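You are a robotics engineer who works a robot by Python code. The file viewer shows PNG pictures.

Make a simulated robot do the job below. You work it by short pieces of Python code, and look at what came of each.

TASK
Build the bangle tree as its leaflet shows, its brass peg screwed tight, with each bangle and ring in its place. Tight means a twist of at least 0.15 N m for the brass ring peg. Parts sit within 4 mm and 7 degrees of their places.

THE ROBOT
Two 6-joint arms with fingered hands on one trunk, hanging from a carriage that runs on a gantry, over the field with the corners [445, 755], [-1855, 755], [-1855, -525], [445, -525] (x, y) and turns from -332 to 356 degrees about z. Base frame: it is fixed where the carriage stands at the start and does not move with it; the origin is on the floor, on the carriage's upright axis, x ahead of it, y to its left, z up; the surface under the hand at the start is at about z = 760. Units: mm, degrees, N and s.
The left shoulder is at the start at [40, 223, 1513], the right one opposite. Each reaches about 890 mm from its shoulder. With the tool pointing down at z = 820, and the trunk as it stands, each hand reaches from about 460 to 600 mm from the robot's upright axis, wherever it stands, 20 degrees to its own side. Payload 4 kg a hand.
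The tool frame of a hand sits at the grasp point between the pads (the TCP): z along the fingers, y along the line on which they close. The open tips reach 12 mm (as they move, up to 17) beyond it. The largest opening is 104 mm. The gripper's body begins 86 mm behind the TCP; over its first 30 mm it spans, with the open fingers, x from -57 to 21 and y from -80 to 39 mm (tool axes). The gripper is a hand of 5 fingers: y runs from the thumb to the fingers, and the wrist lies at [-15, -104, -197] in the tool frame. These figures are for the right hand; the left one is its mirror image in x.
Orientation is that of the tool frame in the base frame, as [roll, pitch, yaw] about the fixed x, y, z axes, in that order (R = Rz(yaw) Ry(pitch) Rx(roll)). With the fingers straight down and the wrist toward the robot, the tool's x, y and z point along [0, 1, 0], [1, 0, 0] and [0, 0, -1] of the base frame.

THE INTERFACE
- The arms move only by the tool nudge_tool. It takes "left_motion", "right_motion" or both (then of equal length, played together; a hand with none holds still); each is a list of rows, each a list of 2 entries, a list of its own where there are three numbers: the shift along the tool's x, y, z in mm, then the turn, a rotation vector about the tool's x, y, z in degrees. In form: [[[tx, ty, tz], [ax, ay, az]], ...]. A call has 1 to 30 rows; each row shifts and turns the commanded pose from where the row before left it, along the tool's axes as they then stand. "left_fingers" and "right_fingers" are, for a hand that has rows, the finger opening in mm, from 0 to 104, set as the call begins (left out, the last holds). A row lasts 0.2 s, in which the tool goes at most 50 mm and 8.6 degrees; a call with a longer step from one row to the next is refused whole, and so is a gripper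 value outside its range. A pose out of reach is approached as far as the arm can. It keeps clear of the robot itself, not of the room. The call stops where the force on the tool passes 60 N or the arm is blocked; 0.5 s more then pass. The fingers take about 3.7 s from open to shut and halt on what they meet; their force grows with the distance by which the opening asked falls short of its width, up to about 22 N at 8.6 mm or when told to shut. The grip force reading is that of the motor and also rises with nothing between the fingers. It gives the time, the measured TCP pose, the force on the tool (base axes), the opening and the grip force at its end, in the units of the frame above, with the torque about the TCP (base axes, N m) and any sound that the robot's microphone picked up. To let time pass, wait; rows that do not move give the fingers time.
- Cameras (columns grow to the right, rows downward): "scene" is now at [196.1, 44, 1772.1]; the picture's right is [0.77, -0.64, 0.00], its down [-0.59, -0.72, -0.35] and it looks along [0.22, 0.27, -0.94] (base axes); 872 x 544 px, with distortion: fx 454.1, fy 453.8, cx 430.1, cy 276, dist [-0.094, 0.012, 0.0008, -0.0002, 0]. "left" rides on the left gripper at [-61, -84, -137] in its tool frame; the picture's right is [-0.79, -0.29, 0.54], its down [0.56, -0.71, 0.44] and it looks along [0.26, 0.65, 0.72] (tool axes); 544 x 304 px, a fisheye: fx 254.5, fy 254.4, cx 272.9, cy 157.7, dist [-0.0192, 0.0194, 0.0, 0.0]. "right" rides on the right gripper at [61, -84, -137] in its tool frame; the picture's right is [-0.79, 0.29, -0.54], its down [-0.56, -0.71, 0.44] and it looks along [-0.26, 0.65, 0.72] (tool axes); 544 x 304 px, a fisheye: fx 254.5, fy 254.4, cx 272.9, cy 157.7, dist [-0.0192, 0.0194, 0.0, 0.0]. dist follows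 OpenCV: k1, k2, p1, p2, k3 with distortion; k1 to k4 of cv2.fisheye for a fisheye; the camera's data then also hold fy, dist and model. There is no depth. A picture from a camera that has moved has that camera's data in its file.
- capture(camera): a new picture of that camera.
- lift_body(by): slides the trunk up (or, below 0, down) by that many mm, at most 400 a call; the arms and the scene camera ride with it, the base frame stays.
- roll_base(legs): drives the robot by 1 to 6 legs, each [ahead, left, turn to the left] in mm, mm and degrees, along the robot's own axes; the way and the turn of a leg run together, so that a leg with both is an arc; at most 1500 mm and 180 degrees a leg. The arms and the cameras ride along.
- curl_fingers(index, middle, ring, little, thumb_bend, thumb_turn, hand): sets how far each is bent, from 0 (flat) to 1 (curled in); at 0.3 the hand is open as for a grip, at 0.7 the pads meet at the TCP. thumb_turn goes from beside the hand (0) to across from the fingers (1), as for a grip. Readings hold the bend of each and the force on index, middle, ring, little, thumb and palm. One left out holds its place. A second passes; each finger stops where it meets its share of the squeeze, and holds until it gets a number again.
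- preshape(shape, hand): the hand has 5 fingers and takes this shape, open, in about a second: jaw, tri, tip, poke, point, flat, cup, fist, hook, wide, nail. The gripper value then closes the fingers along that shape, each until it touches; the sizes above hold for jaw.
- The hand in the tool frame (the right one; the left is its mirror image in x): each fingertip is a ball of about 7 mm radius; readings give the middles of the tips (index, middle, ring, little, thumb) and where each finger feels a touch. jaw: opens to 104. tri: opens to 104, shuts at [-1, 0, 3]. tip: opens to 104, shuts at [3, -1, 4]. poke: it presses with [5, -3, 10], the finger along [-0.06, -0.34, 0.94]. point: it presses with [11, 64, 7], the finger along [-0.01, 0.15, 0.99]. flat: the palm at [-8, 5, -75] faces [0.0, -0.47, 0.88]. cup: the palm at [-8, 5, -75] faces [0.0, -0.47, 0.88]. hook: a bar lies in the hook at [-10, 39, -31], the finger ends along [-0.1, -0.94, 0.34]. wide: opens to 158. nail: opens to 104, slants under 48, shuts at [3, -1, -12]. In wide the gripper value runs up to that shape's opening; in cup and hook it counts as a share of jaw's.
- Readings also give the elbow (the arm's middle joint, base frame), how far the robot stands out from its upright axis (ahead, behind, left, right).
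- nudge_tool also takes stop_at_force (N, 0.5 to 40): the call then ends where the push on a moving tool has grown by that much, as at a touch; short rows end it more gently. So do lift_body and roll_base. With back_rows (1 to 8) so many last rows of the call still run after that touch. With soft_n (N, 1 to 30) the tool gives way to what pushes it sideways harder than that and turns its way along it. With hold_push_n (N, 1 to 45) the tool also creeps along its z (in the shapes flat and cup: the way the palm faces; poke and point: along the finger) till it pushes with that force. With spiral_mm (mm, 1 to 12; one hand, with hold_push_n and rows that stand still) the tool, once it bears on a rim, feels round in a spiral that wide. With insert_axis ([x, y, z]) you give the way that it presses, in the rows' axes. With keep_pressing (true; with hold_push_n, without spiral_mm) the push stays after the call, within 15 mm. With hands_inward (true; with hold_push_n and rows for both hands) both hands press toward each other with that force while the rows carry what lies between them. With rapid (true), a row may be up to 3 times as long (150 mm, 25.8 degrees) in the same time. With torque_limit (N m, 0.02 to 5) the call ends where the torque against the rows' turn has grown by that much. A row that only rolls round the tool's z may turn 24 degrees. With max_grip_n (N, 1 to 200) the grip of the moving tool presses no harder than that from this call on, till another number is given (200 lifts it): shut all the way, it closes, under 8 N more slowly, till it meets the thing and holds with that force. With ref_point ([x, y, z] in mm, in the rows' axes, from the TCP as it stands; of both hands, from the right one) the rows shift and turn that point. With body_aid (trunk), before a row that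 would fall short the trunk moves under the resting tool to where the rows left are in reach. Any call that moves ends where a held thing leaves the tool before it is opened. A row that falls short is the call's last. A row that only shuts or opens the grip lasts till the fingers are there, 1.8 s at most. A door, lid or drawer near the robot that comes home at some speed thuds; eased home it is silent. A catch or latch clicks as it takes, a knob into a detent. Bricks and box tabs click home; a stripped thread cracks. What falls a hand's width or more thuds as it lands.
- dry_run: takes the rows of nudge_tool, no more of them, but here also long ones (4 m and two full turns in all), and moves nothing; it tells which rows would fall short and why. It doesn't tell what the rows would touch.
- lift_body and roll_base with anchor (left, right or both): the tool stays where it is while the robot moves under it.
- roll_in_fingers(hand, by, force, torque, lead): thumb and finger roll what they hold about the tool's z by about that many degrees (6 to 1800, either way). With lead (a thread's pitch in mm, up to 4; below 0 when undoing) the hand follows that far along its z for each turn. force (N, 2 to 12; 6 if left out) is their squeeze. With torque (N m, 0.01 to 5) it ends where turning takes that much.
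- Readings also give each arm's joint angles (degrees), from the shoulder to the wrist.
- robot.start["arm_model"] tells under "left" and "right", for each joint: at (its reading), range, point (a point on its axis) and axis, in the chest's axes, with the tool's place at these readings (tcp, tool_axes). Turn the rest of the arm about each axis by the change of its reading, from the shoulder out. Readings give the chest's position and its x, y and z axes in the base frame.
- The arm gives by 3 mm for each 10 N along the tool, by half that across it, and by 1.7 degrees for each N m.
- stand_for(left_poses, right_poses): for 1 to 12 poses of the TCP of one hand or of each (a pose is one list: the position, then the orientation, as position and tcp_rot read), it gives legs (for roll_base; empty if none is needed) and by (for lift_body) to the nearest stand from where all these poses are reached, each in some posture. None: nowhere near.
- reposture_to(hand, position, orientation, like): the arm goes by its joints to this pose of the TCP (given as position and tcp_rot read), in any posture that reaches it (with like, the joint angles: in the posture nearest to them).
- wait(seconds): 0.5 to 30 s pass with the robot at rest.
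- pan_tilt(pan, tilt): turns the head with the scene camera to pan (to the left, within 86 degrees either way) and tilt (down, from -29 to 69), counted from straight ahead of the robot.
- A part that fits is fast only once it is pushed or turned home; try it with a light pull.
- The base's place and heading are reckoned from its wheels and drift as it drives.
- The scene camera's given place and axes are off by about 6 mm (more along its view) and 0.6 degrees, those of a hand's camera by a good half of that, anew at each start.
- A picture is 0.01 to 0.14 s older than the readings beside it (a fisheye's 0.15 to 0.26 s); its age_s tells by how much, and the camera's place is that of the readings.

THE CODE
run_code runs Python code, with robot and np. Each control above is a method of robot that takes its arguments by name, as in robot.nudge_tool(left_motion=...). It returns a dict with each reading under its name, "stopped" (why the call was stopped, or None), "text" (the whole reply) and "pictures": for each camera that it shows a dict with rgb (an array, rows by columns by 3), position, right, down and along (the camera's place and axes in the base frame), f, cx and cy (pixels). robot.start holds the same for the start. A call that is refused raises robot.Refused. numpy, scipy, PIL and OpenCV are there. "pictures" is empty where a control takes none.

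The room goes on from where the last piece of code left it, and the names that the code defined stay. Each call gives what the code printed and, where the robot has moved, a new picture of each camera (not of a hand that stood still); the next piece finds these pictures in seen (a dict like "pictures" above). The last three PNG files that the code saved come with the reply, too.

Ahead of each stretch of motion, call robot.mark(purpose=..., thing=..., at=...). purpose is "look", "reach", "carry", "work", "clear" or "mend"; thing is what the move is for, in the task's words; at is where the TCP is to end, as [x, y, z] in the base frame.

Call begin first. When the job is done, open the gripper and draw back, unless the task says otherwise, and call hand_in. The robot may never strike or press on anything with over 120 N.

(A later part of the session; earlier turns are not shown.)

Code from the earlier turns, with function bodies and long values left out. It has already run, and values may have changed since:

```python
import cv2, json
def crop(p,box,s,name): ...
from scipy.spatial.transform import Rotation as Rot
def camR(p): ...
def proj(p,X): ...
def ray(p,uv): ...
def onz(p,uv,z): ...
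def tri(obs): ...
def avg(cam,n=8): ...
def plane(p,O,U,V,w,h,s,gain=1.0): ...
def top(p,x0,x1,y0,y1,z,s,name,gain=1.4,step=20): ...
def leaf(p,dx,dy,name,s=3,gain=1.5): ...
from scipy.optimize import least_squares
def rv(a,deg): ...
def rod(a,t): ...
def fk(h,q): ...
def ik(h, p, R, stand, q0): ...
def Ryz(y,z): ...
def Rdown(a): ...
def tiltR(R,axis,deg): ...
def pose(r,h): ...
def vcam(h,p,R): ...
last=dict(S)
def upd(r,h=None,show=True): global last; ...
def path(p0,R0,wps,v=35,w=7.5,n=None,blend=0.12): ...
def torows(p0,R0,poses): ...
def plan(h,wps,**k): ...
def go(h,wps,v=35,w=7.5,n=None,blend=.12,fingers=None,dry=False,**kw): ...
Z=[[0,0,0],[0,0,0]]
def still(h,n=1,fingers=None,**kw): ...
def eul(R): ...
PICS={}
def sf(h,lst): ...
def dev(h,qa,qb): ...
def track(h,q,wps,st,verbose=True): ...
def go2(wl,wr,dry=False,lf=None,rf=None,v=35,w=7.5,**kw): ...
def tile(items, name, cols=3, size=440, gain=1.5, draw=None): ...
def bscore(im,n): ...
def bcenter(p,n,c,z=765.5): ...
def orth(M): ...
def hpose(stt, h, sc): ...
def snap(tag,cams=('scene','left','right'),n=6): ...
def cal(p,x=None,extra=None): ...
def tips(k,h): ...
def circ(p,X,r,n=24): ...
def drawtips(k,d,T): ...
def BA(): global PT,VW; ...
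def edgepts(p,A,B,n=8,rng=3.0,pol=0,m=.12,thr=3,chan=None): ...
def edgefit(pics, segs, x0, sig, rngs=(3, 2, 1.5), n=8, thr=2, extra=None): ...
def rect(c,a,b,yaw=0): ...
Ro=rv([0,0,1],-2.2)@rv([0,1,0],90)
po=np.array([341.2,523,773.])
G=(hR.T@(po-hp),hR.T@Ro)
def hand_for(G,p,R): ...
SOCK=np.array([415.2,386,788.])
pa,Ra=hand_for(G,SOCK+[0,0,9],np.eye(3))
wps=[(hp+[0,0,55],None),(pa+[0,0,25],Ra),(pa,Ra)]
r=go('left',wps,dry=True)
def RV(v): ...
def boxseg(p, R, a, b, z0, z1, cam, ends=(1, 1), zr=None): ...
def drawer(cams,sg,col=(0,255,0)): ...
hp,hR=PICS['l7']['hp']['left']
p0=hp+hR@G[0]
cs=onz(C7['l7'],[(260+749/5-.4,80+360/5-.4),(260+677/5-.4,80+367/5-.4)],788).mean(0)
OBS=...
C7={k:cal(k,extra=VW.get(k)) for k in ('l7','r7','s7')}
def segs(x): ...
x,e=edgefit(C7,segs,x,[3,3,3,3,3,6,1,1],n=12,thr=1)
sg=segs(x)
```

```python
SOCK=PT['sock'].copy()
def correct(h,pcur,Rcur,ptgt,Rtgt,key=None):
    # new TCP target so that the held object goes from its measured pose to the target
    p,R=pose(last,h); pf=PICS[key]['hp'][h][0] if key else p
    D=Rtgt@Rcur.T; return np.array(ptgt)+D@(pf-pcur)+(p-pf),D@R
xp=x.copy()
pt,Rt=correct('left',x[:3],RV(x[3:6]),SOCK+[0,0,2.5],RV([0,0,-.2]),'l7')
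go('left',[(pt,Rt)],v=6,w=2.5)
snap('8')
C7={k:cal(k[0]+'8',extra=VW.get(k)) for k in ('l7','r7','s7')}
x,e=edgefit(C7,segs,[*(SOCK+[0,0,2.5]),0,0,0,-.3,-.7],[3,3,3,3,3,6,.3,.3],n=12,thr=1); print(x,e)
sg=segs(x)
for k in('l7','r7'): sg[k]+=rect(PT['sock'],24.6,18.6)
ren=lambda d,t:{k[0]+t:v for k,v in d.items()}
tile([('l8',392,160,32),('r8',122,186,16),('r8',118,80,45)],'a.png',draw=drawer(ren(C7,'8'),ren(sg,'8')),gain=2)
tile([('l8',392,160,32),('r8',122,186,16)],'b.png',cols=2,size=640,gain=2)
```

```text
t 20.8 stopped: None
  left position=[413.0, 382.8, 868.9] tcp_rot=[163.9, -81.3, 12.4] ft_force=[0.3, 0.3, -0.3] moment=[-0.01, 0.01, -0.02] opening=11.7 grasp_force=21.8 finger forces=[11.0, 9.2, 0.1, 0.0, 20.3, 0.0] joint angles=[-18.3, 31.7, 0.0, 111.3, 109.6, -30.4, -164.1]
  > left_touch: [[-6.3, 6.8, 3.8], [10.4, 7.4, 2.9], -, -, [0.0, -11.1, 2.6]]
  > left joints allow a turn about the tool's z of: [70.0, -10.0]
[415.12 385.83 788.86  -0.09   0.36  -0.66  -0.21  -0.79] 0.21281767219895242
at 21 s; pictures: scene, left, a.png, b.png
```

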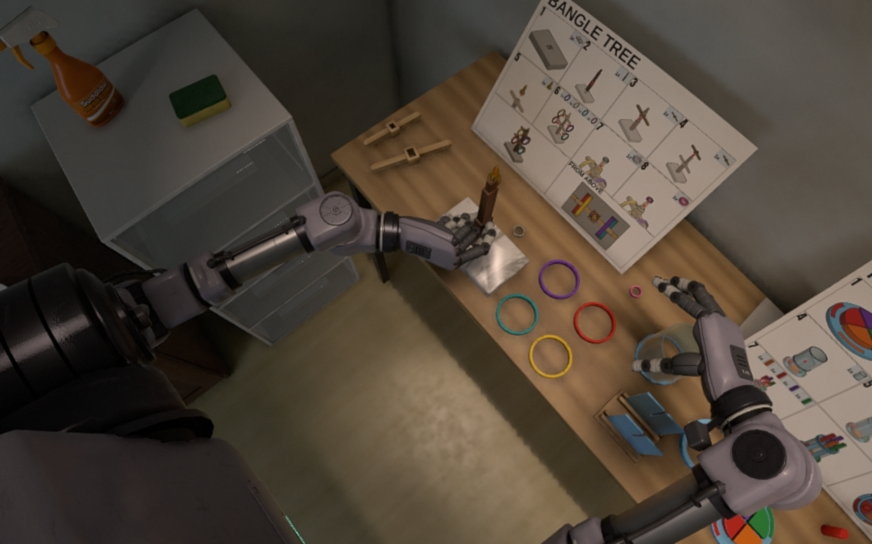

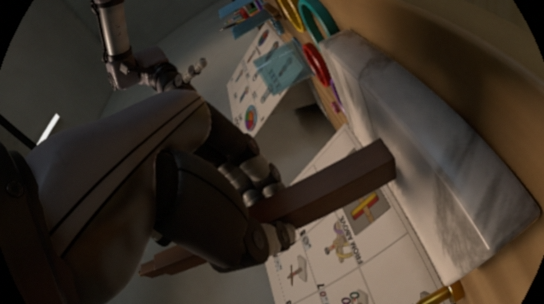

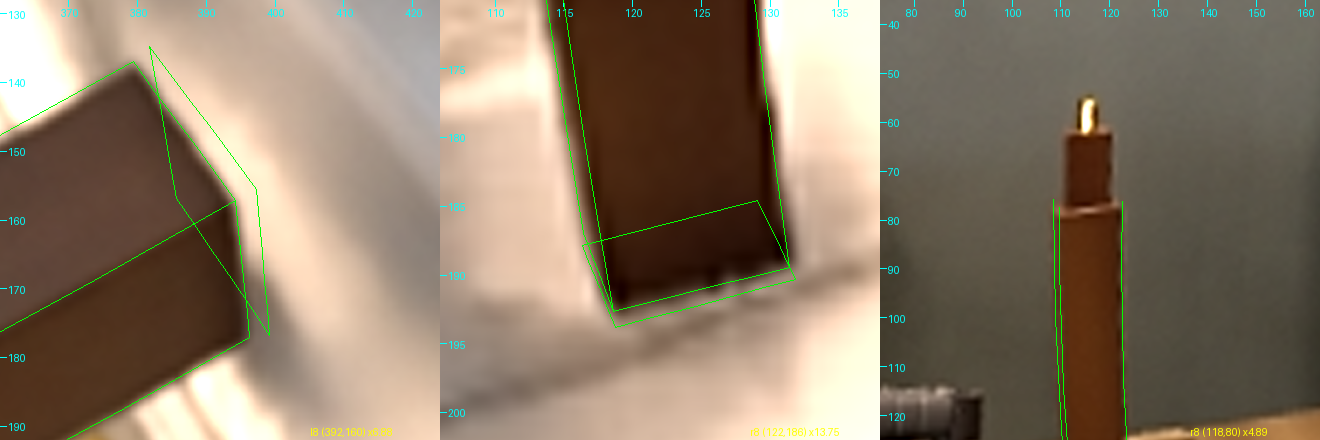

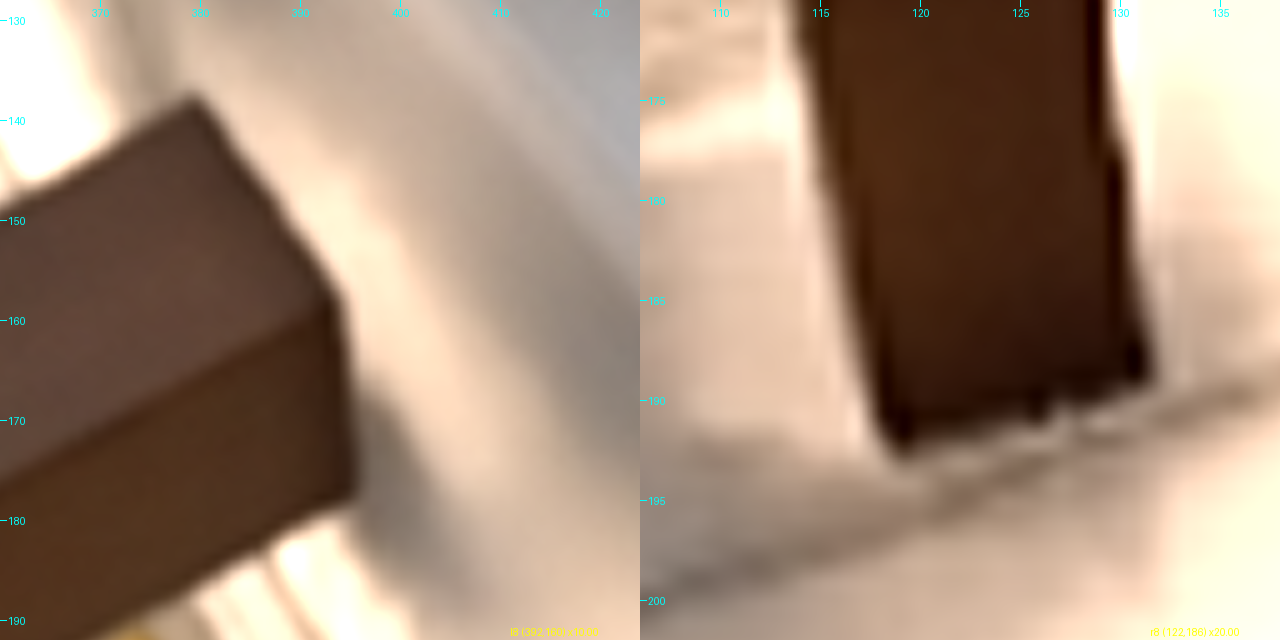

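```python
p,R=pose(last,'left')
r=go('left',[(p+[0,0,-24],None)],v=3,dry=True)
robot.mark(purpose='carry',thing='post into the socket of the base',at=[float(v) for v in p+[0,0,-21]])
if 'every row' in r['text']:
    go('left',[(p+[0,0,-24],None)],v=3,stop_at_force=6)
    snap('9'); tile([('l9',370,170,50),('r9',122,176,25)],'b.png',cols=2,size=640,gain=2)
```

```text
10 every row is in reach
left fingertips at the last pose, as now bent (base frame): [[414.0, 372.0, 839.0], [416.0, 373.0, 855.0], [351.0, 394.0, 881.0], [350.0, 397.0, 897.0], [415.0, 399.0, 844.0]]
t 23.4 stopped: stopped in row 10 (left hand): the force on the tool changed by as much as was asked; the commanded pose now lies on the row's line, as far along as the tool got
  left position=[412.3, 383.0, 848.7] tcp_rot=[163.9, -81.3, 12.4] ft_force=[0.0, 0.7, 3.1] moment=[0.02, 0.02, 0.01] opening=11.9 grasp_force=22.6 finger forces=[10.7, 9.9, 0.0, 0.0, 20.9, 0.1] joint angles=[-17.1, 29.7, 0.0, 106.7, 112.5, -32.8, -169.5]
  > left_touch: [[-6.2, 5.7, 4.0], [10.6, 7.1, 2.9], -, -, [-0.7, -10.9, 2.0]]
  > left joints allow a turn about the tool's z of: [70.0, 0.0]
  > stopped in row 10 (left hand): the force on the tool changed by as much as was asked; the commanded pose now lies on the row's line, as far along as the tool got
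at 23 s; pictures: scene, left, b.png
```

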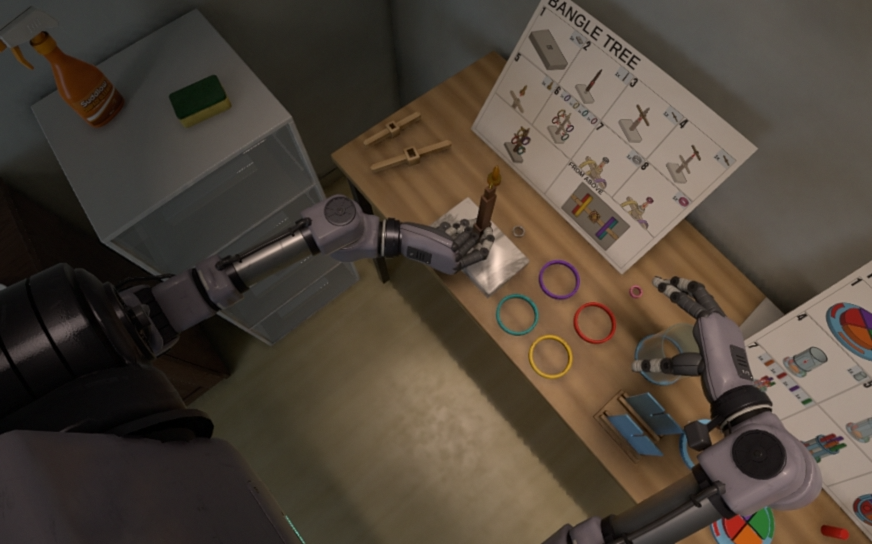

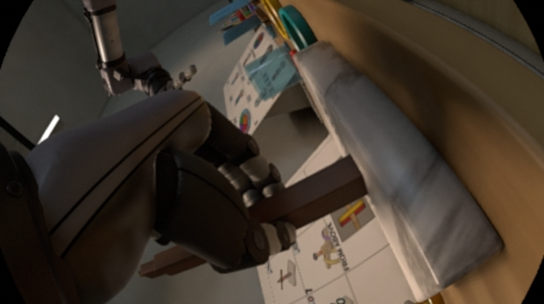

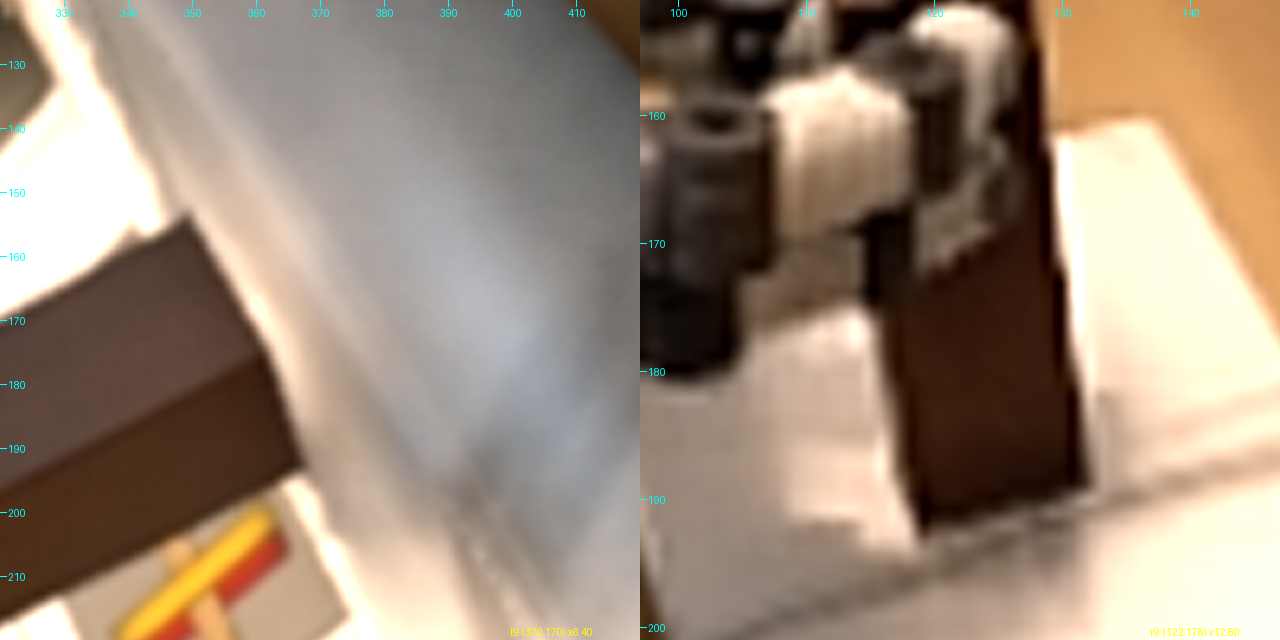

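```python
p,R=pose(last,'left')
robot.mark(purpose='work',thing='press the post home in the base',at=[float(v) for v in p])
still('left',6,hold_push_n=15,insert_axis=[float(v) for v in R.T@[0,0,-1]])
snap('10'); tile([('r9',116,80,20),('r10',116,80,20)],'b.png',cols=2,size=640,gain=2)
print(cv2.phaseCorrelate(PICS['r9']['f32'][60:105,100:132].mean(2),PICS['r10']['f32'][60:105,100:132].mean(2)))
top(cal('s10'),340,560,560,740,778,5,'a.png')
```

```text
t 24.8 stopped: None
  left position=[411.5, 383.8, 845.3] tcp_rot=[162.7, -81.7, 13.5] ft_force=[-2.2, -0.2, 14.0] moment=[0.04, 0.0, 0.0] opening=11.9 grasp_force=21.8 finger forces=[11.2, 10.5, 0.0, 0.0, 21.1, 0.1] joint angles=[-16.9, 29.5, 0.0, 105.9, 113.7, -33.2, -171.1]
  > left_mean force: [-1.17, -0.86, 10.9]
  > left_touch: [[-5.4, 6.7, 3.5], [9.6, 6.6, 3.2], -, -, [1.3, -10.9, 2.1]]
  > right_mean force: [-0.41, 0.32, -0.17]
  > left joints allow a turn about the tool's z of: [60.0, 0.0]
((-0.1720419314531867, 1.093035875121572), 1.0384600775109396)
at 25 s; pictures: scene, b.png, a.png
```

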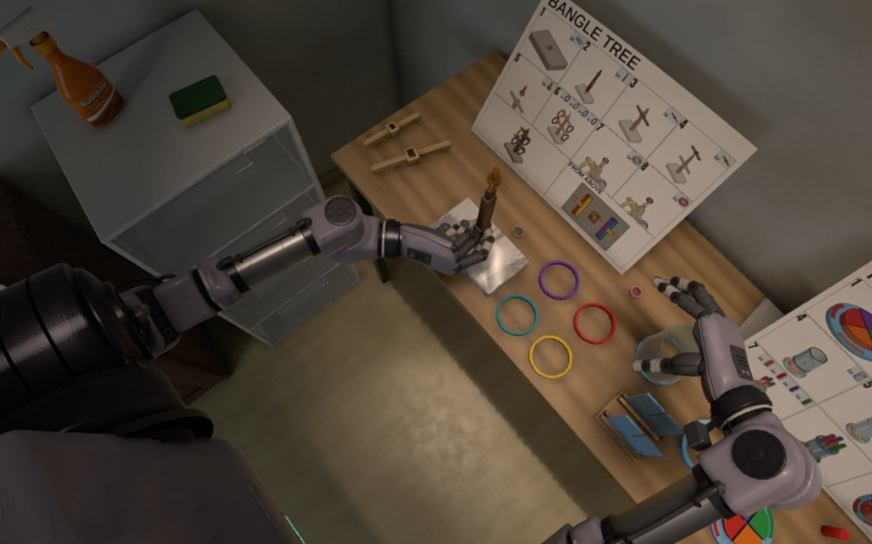

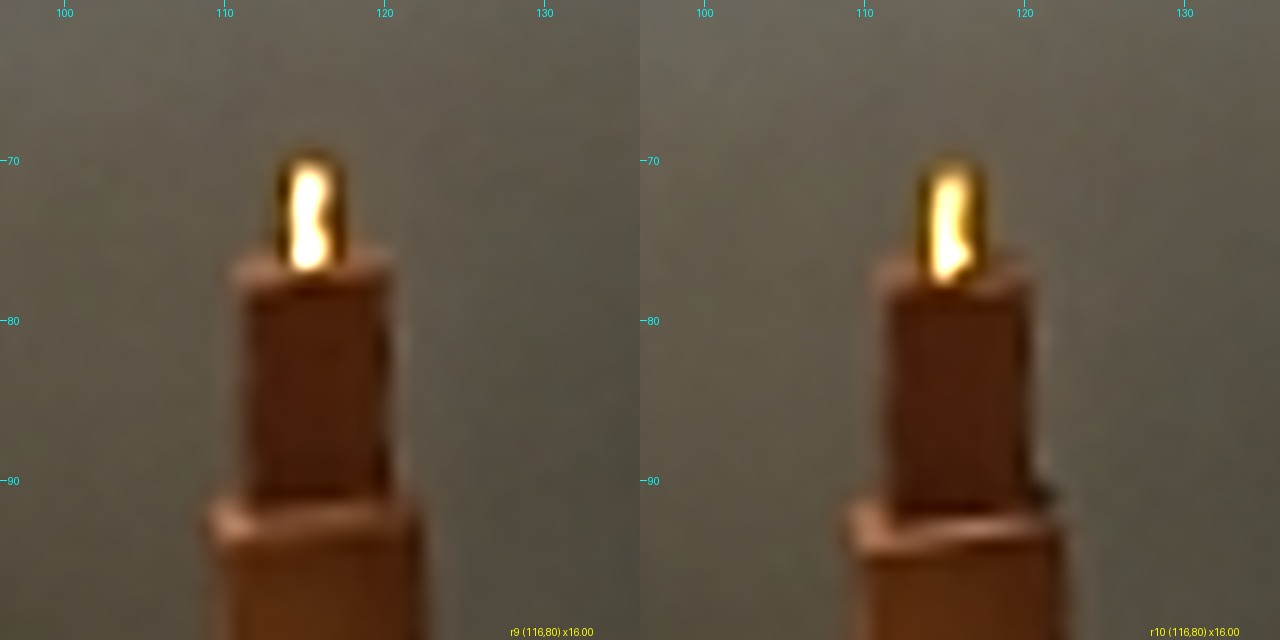

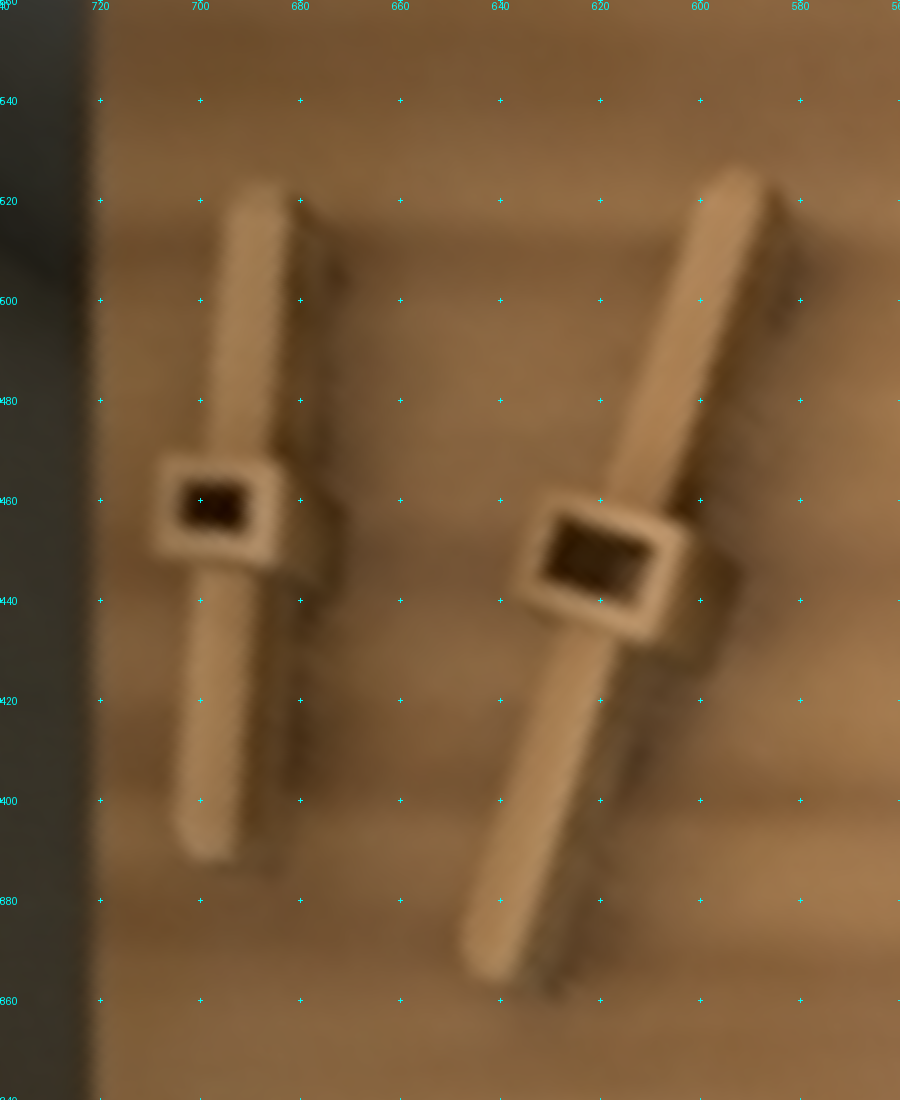

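```python
p,R=pose(last,'left')
robot.mark(purpose='work',thing='check the post with a light pull',at=[float(v) for v in p+[0,0,4.5]])
go('left',[(p+[0.6,0,4.5],None)],v=2)
snap('11'); tile([('r10',116,80,20),('r11',116,80,20)],'b.png',cols=2,size=640,gain=2)
print(cv2.phaseCorrelate(PICS['r10']['f32'][60:105,100:132].mean(2),PICS['r11']['f32'][60:105,100:132].mean(2)))
r=robot.capture(camera='scene'); print(r['text'])
```

```text
t 25.7 stopped: None
  left position=[412.7, 383.1, 846.5] tcp_rot=[163.3, -81.4, 12.9] ft_force=[-0.5, -0.5, 5.3] moment=[0.04, 0.02, 0.01] opening=12.0 grasp_force=22.0 finger forces=[10.8, 10.5, 0.0, 0.0, 21.2, 0.0] joint angles=[-17.0, 29.6, 0.0, 106.5, 112.6, -32.9, -169.8]
  > left_touch: [[-6.6, 6.7, 4.6], [10.3, 7.0, 2.8], -, -, [-0.1, -10.9, 2.3]]
  > left joints allow a turn about the tool's z of: [70.0, 0.0]
((0.08159423948097988, -0.047185530850111235), 0.8492742088105943)
taken
at 26 s; pictures: scene, b.png
```

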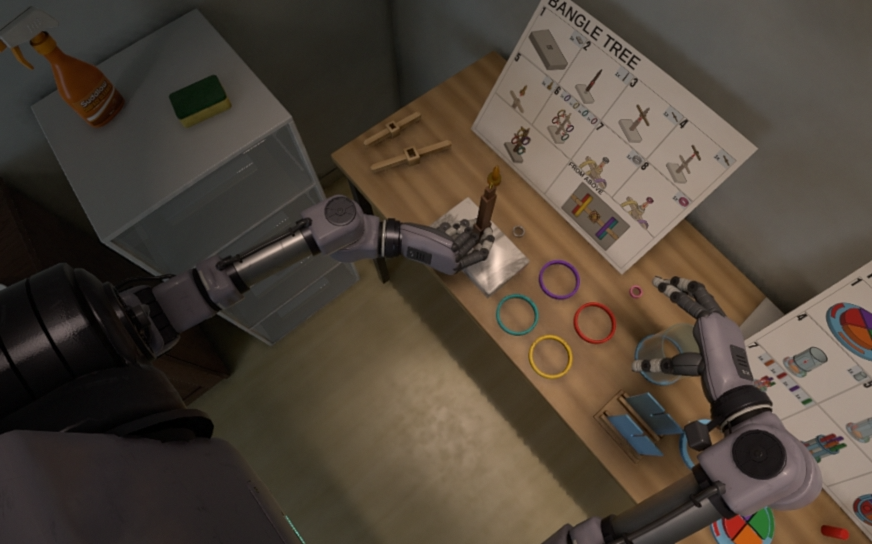

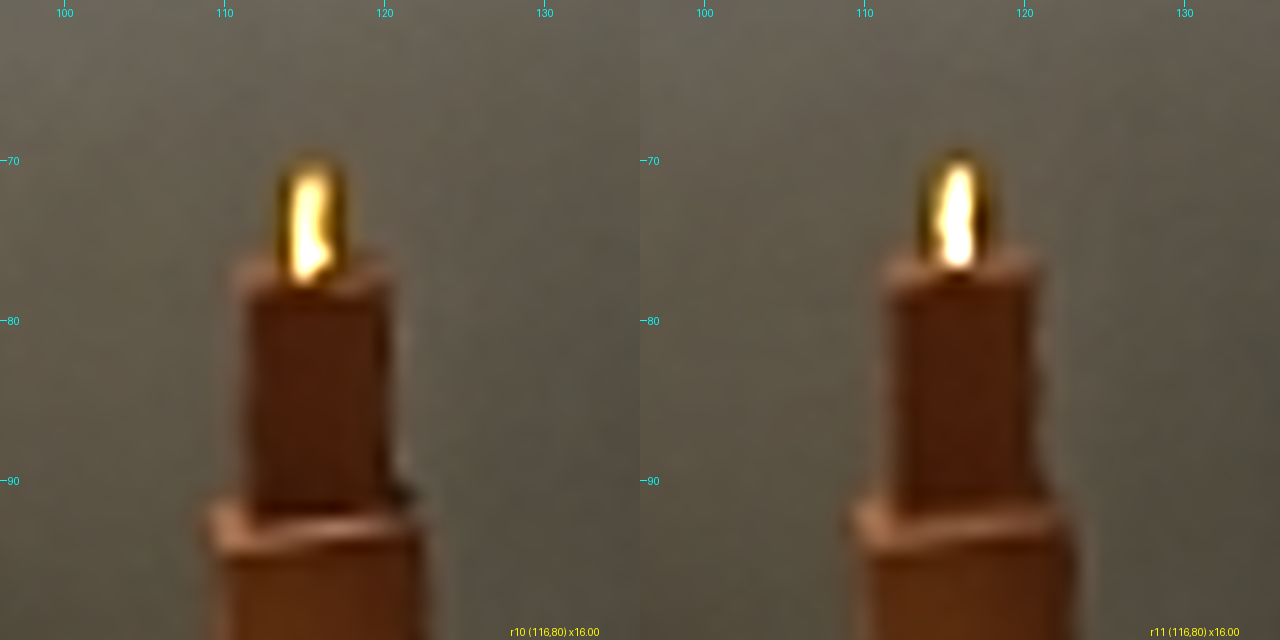

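```python
p,R=pose(last,'left')
rows=plan('left',[(p+[0,0,4.5],None)],v=4)+[Z,Z,Z]
upd(robot.nudge_tool(left_motion=rows),'left')
snap('12'); tile([('r11',116,80,20),('r12',116,80,20)],'b.png',cols=2,size=640,gain=2)
```

```text
t 27.0 stopped: None
  left position=[412.0, 384.3, 849.4] tcp_rot=[165.0, -81.2, 11.4] ft_force=[-0.7, 0.7, -2.0] moment=[0.11, -0.02, 0.04] opening=11.9 grasp_force=22.1 finger forces=[10.4, 9.6, 0.0, 0.0, 20.9, 0.0] joint angles=[-17.2, 29.9, 0.0, 107.3, 111.7, -32.4, -168.5]
  > left_mean force: [-0.03, 0.91, -2.27]
  > left_touch: [[-6.4, 5.9, 3.8], [10.6, 6.4, 2.7], -, -, [0.6, -12.0, 3.0]]
  > right_mean force: [0.36, -0.19, 0.06]
  > left joints allow a turn about the tool's z of: [70.0, 0.0]
at 27 s; pictures: scene, left, b.png
```

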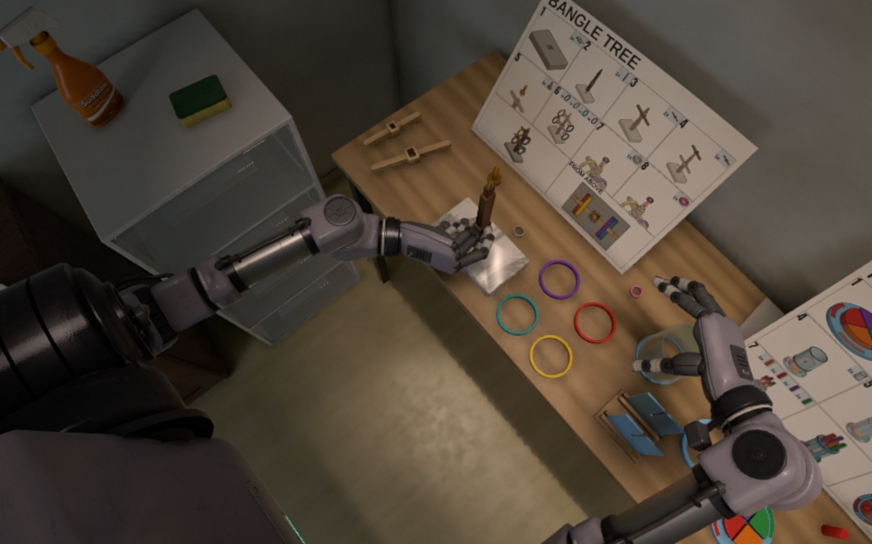

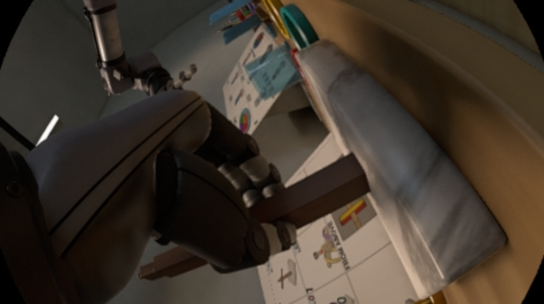

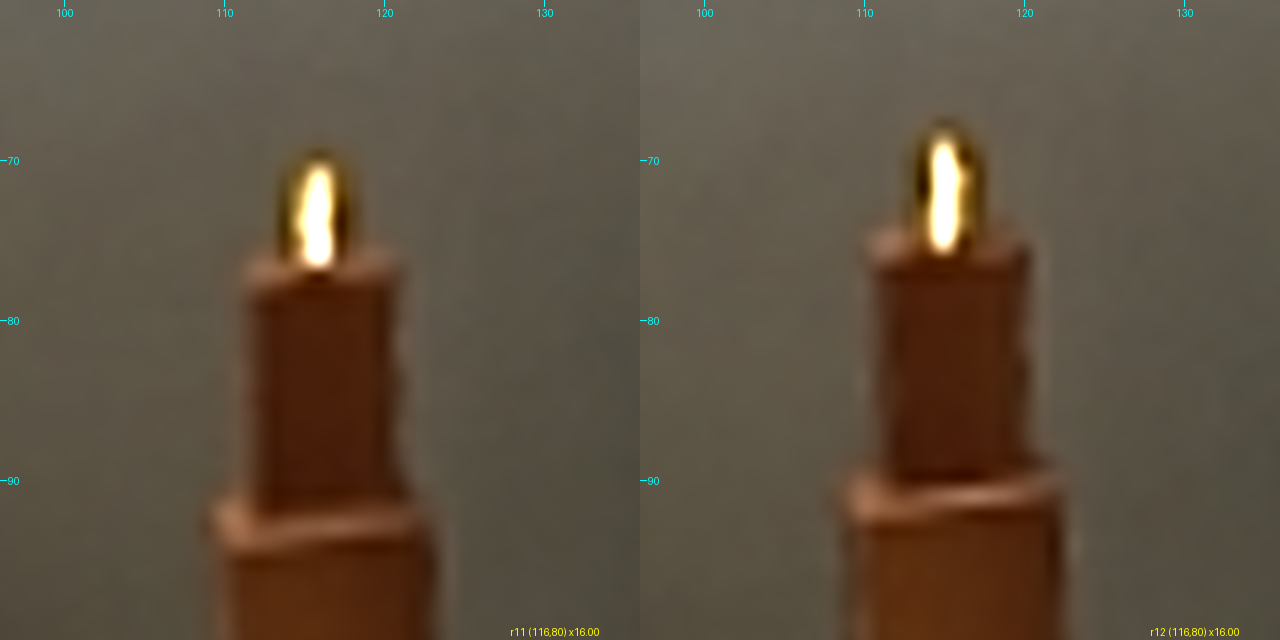

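```python
p,R=pose(last,'left')
robot.mark(purpose='work',thing='lift the post clear and press it home again',at=[412.3,383.3,847.5])
go('left',[(p+[0,0,21],None)],v=10)
snap('13',n=3)
p,R=pose(last,'left')
go('left',[(p+[0,0,-25],None)],v=4.5,stop_at_force=6)
tile([('l13',392,160,32),('r13',122,186,16)],'b.png',cols=2,size=640,gain=2)
if last['left_position'][2]<851:
    upd(robot.lift_body(by=-15,stop_at_force=26),'left')
snap('14')
tile([('r10',116,80,20),('r14',116,80,20),('r10',122,186,20),('r14',122,186,20)],'a.png',cols=2,size=500,gain=2)
```

```text
t 28.2 stopped: None
  left position=[412.2, 382.2, 869.7] tcp_rot=[163.9, -81.2, 12.4] ft_force=[-0.5, 0.9, -0.5] moment=[0.02, -0.01, 0.02] opening=11.9 grasp_force=22.7 finger forces=[12.7, 7.8, 0.0, 0.1, 20.6, 0.0] joint angles=[-18.3, 31.4, 0.0, 111.6, 108.5, -30.4, -163.1]
  > left_touch: [[-6.8, 7.1, 4.4], [10.2, 5.3, 2.3], -, -, [-1.4, -11.5, 2.7]]
  > left joints allow a turn about the tool's z of: [70.0, -10.0]
t 29.3 stopped: stopped in row 3 (left hand): the force on the tool changed by as much as was asked; the commanded pose now lies on the row's line, as far along as the tool got
  left position=[412.4, 382.5, 869.9] tcp_rot=[162.9, -81.5, 13.3] ft_force=[0.6, 0.0, 0.2] moment=[-0.01, 0.0, -0.01] opening=10.8 grasp_force=21.7 finger forces=[12.3, 8.1, 0.0, 0.0, 20.1, 0.1] joint angles=[-18.1, 31.6, 0.0, 111.1, 110.0, -30.6, -164.5]
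  > left_touch: [[-7.3, 7.3, 4.3], [10.7, 5.8, 2.3], -, -, [-1.3, -12.3, 3.0]]
  > left joints allow a turn about the tool's z of: [70.0, -10.0]
  > stopped in row 3 (left hand): the force on the tool changed by as much as was asked; the commanded pose now lies on the row's line, as far along as the tool got
at 29 s; pictures: scene, left, b.png, a.png
```

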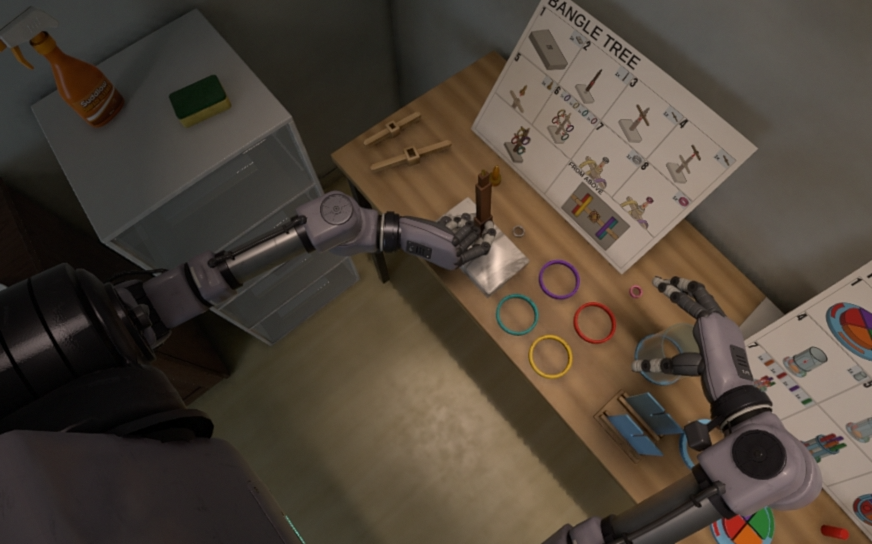

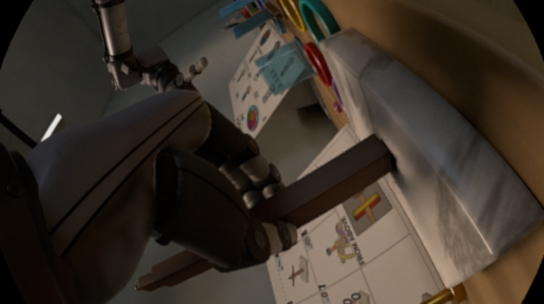

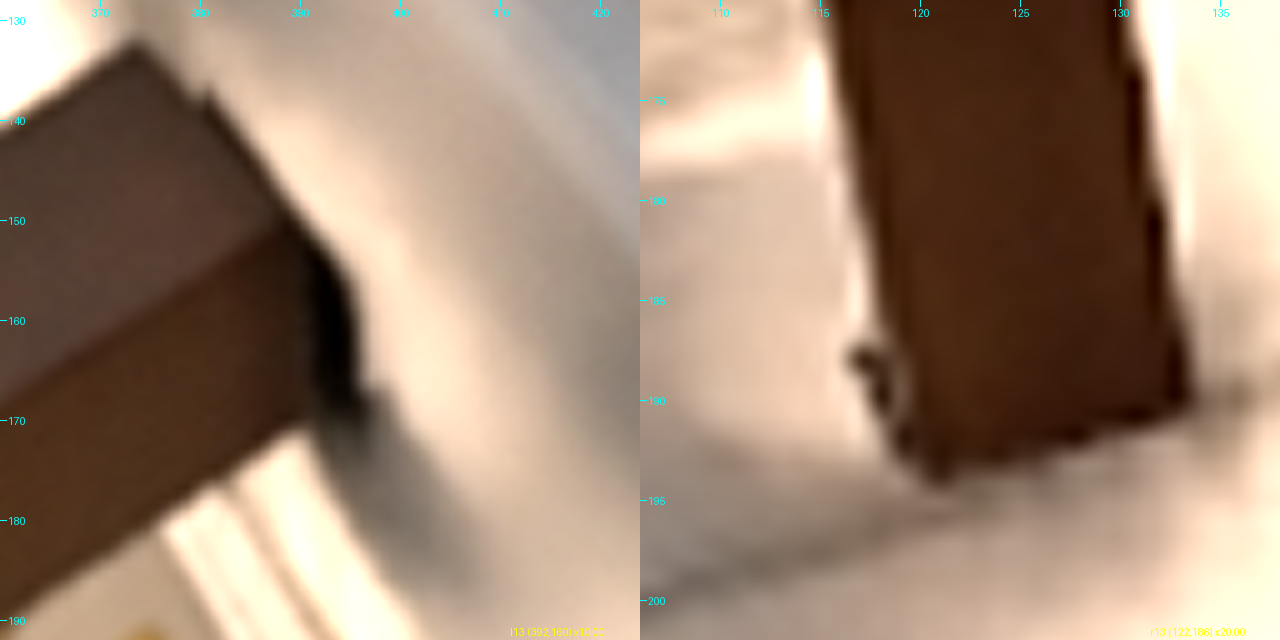

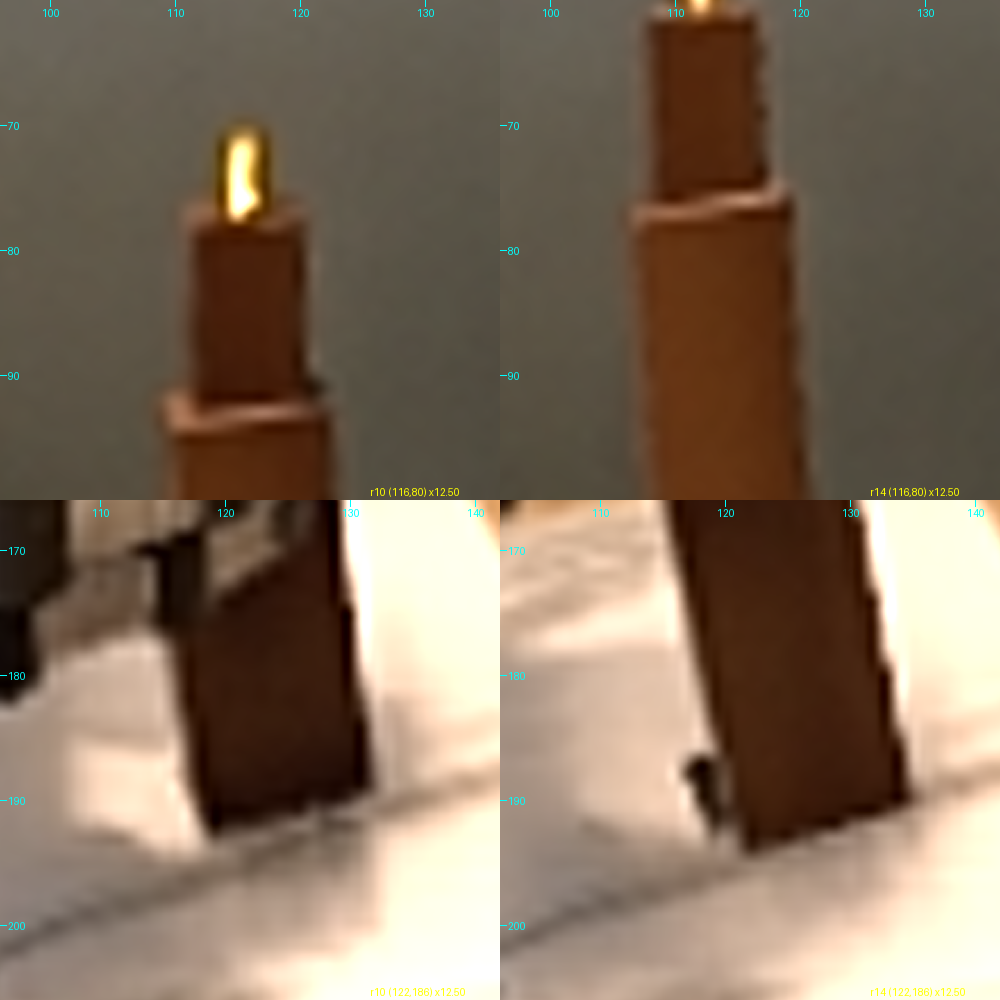

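```python
def fitpost(t,x0):
    global C7
    C7={k:cal(k[0]+t,extra=VW.get(k)) for k in ('l7','r7','s7')}
    x,e=edgefit(C7,segs,x0,[4,4,3,4,4,6,.3,.3],n=12,thr=1,rngs=(4,3,2,1.5)); print(x,e)
    sg=segs(x)
    for k in('l7','r7'): sg[k]+=rect(SOCK,24.6,18.6)
    tile([('l'+t,392,160,32),('r'+t,122,186,16),('r'+t,118,80,45),('s'+t,485,192,32),('l'+t,170,262,40),('l'+t,330,190,70)],'a.png',draw=drawer(ren(C7,t),ren(sg,t)),gain=2)
    return x
x=fitpost('14',[419,382.5,789,-3,-3,0,-.3,-.7])
```

```text
Traceback (most recent call last):
  File "code36", line 10, in <module>
    x=fitpost('14',[419,382.5,789,-3,-3,0,-.3,-.7])
  File "code36", line 5, in fitpost
    x,e=edgefit(C7,segs,x0,[4,4,3,4,4,6,.3,.3],n=12,thr=1,rngs=(4,3,2,1.5)); print(x,e)
        ~~~~~~~^^^^^^^^^^^^^^^^^^^^^^^^^^^^^^^^^^^^^^^^^^^^^^^^^^^^^^^^^^^^
  File "code25", line 27, in edgefit
    s=least_squares(f,x,loss='cauchy',f_scale=1.5); x=s.x
ValueError: could not broadcast input array from shape (178,) into shape (202,)
at 29 s; pictures: none, as the robot has not moved
```

```python
def boxseg(p,R,a,b,z0,z1,cam,ends=(1,1),zr=None,sides=True):
    c=R.T@(cam-p); out=[]
    vx={s:s*c[0]>a/2 for s in (1,-1)}; vy={s:s*c[1]>b/2 for s in (1,-1)}; vz={z0:c[2]<z0,z1:c[2]>z1}
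    za,zb=zr or (z0,z1)
    if sides:
      for i in (1,-1):
        for j in (1,-1): out.append(([i*a/2,j*b/2,za],[i*a/2,j*b/2,zb],vx[i] or vy[j]))
    for z,e in zip((z0,z1),ends):
        if not e: continue
        for s in (1,-1):
            out.append(([s*a/2,-b/2,z],[s*a/2,b/2,z],vx[s] or vz[z]))
            out.append(([-a/2,s*b/2,z],[a/2,s*b/2,z],vy[s] or vz[z]))
    return [(p+R@A,p+R@B,v) for A,B,v in out]
vis=lambda s: len(s)<3 or s[2]
def edgefit(pics,segs,x0,sig,rngs=(3,2,1.5),n=8,thr=2,extra=None):
    x=np.array(x0,float); x0=x.copy()
    for rng in rngs:
        sg=segs(x); M={k:[edgepts(pics[k],np.array(s[0],float),np.array(s[1],float),n,rng,thr=thr) if vis(s) else [] for s in sg[k]] for k in sg}
        def f(x):
            sg=segs(x); r=[]
            for k in sg:
                for s,ms in zip(sg[k],M[k]):
                    if not ms: continue
                    A,B=np.array(s[0]),np.array(s[1])
                    t=np.array([m[0] for m in ms])[:,None]; r.append(((proj(pics[k],A+(B-A)*t)-[m[1] for m in ms])*[m[2] for m in ms]).sum(1)/.3)
            return np.concatenate(r+[(x-x0)/sig]+([extra(x)] if extra else []))
        s=least_squares(f,x,loss='cauchy',f_scale=1.5); x=s.x
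    return x,np.median(np.abs(s.fun))*.3
def drawer(cams,sg,col=(0,255,0)):
    def dr(k,d,T):
        for s in sg.get(k,[]):
            if vis(s): d.line([tuple(x) for x in T(proj(cams[k],np.linspace(s[0],s[1],6)))],fill=col)
    return dr
x=fitpost('14',[419,382.5,789,-3,-3,0,-.3,-.7])
```

```text
[420.   377.43 789.74  -4.74  -3.36  -3.35   0.5   -1.45] 0.28027462535618586
at 29 s; pictures: a.png
```

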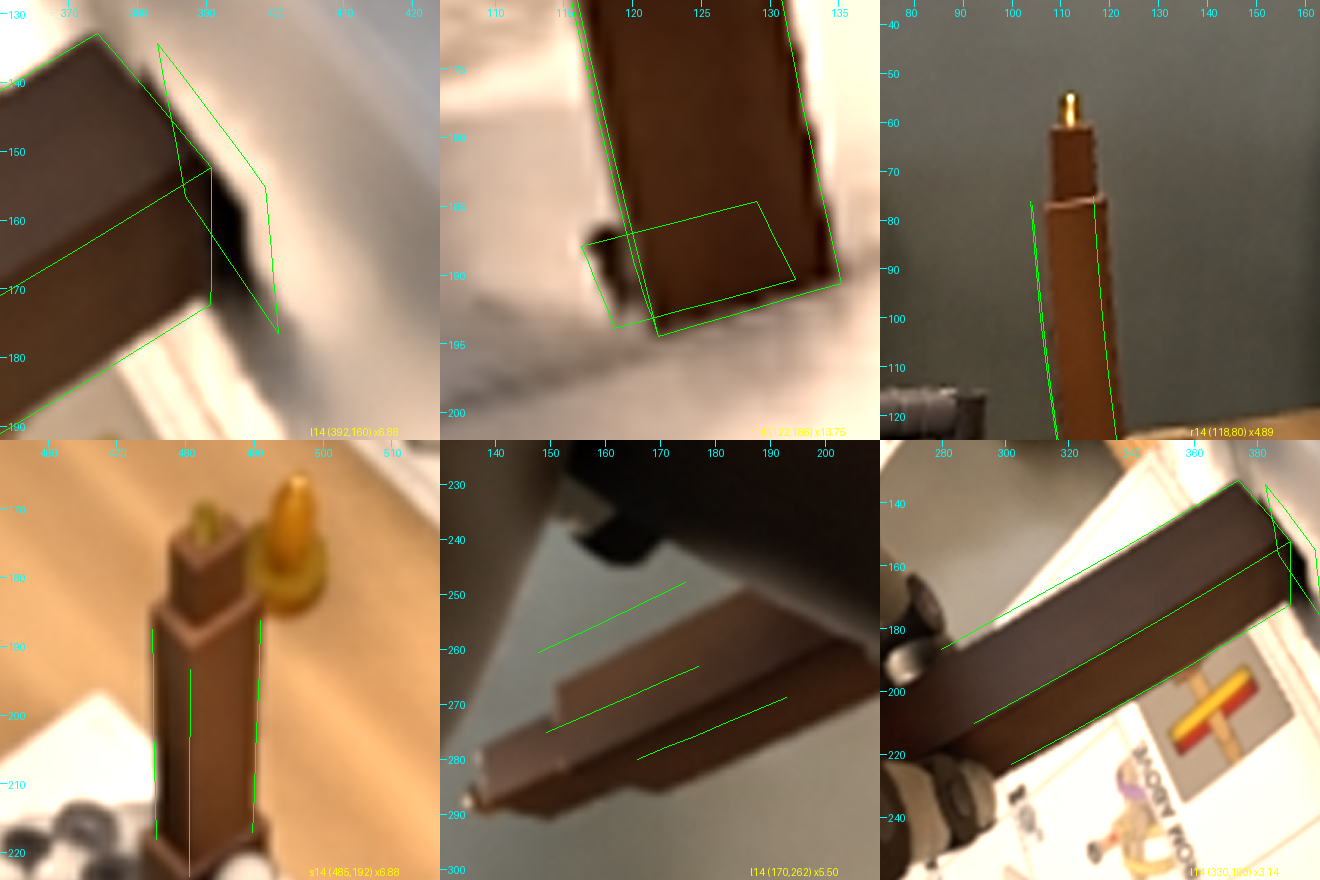

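```python
def ptfit(cams,obs,x0,sig=None):
    def f(x):
        r=np.concatenate([proj(cams[k],x[:3]+RV(x[3:6])@np.array(X,float))[0]-uv for k,X,uv in obs])
        return r if sig is None else np.r_[r,.5*(x-x0)/sig]
    s=least_squares(f,np.array(x0,float),loss='soft_l1'); print(s.fun); return s.x
ob=[('l7',(-12,-9,0),(374,133)),('l7',(-12,9,0),(388,150.5)),('l7',(12,9,0),(389.5,171)),('l7',(-9.6,-6.6,190),(150.7,266.5)),('l7',(-9.6,6.6,190),(152.5,282)),('l7',(9.6,6.6,190),(169.5,286.5)),
('r7',(-12,-9,0),(121.7,194.2)),('r7',(12,-9,0),(134.8,190.3)),('r7',(-9.6,-6.6,190),(107.6,77.5)),('r7',(9.6,-6.6,190),(119.3,76.3)),('s7',(-9.6,-6.6,190),(480.5,190)),('s7',(9.6,-6.6,190),(491.5,183)),('s7',(-9.6,6.6,190),(474.8,184))]
x1=ptfit(C7,ob,x[:6]); print(x1)
x=fitpost('14',[*x1,-.3,-.7])
```

```text
[-1.69 -0.17  0.9   0.39  0.58 -0.23  0.14  0.04  0.1  -0.34  0.4  -0.02  0.19  0.07  0.17  0.33 -1.32 -1.47 -0.33 -1.95  0.3   0.07 -0.25 -0.24  0.07  0.18]
[419.51 376.6  790.23  -6.34  -2.08  -2.31]
[419.24 376.72 789.49  -6.32  -1.82  -1.01  -0.33  -0.94] 0.19961452398421567
at 29 s; pictures: a.png
```

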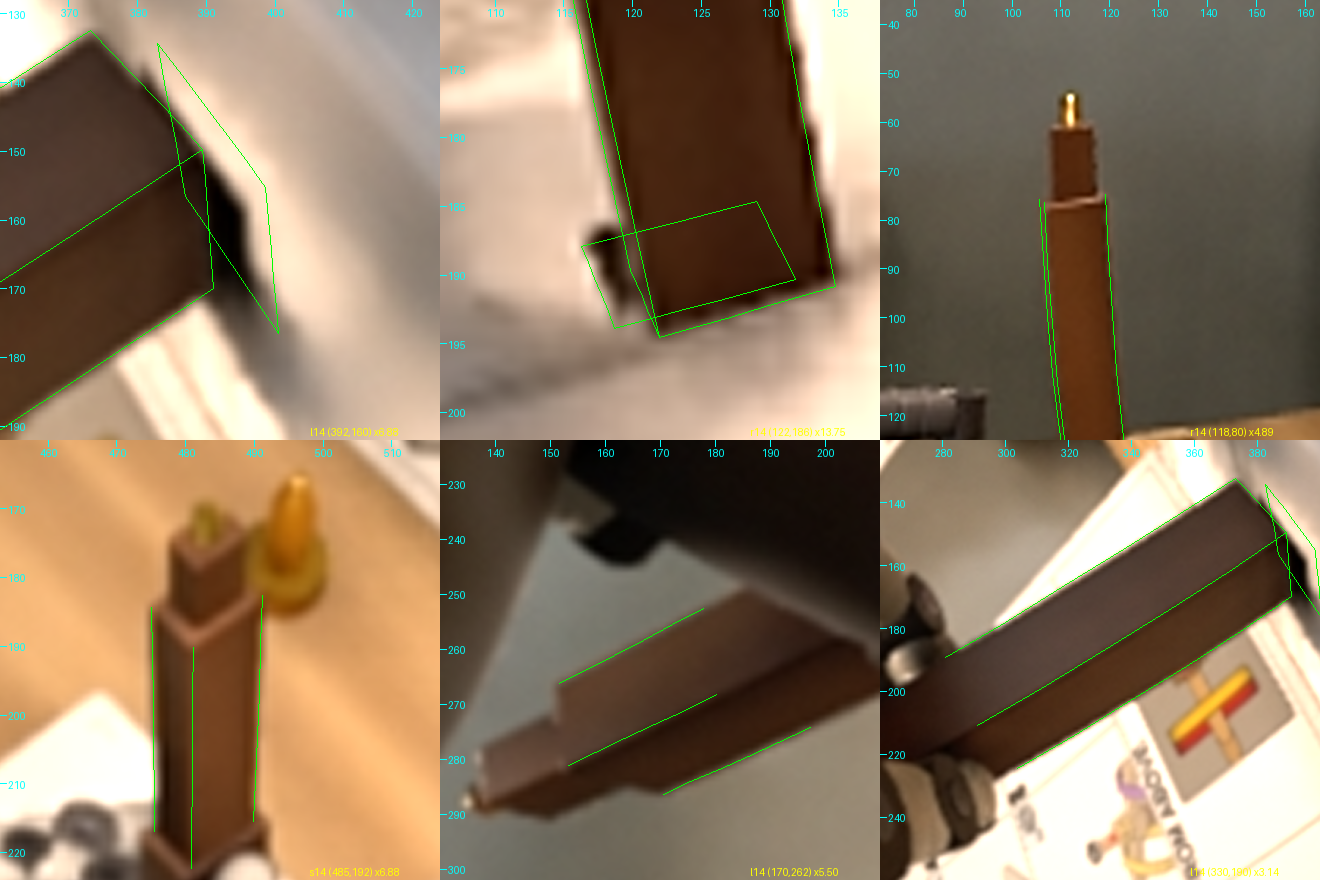

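```python
pt,Rt=correct('left',x[:3],RV(x[3:6]),SOCK+[0,0,5],RV([0,0,-.4]),'l14')
p,R=pose(last,'left')
robot.mark(purpose='mend',thing='post, square it over the socket again',at=[float(v) for v in pt])
go('left',[(p+[0,0,2.5],None),(pt,Rt)],v=6,w=3)
snap('15')
x=fitpost('15',[*(SOCK+[0,0,5]),0,0,0,-.3,-.7])
```

```text
t 30.4 stopped: None
  left position=[410.3, 383.5, 872.0] tcp_rot=[-158.0, -78.9, -24.8] ft_force=[0.7, 0.9, -0.7] moment=[0.02, -0.01, 0.02] opening=10.8 grasp_force=22.2 finger forces=[11.8, 8.2, 0.0, 0.1, 19.9, 0.0] joint angles=[-19.3, 28.8, 0.0, 116.4, 88.6, -31.3, -150.2]
  > left_touch: [[-6.8, 7.8, 3.7], [9.2, 6.0, 3.3], -, -, [-1.5, -11.9, 3.5]]
  > left joints allow a turn about the tool's z of: [60.0, -20.0]
[414.05 387.2  788.57   0.57   0.62  -0.72  -0.27  -0.83] 0.19672357020976336
at 30 s; pictures: scene, left, a.png
```

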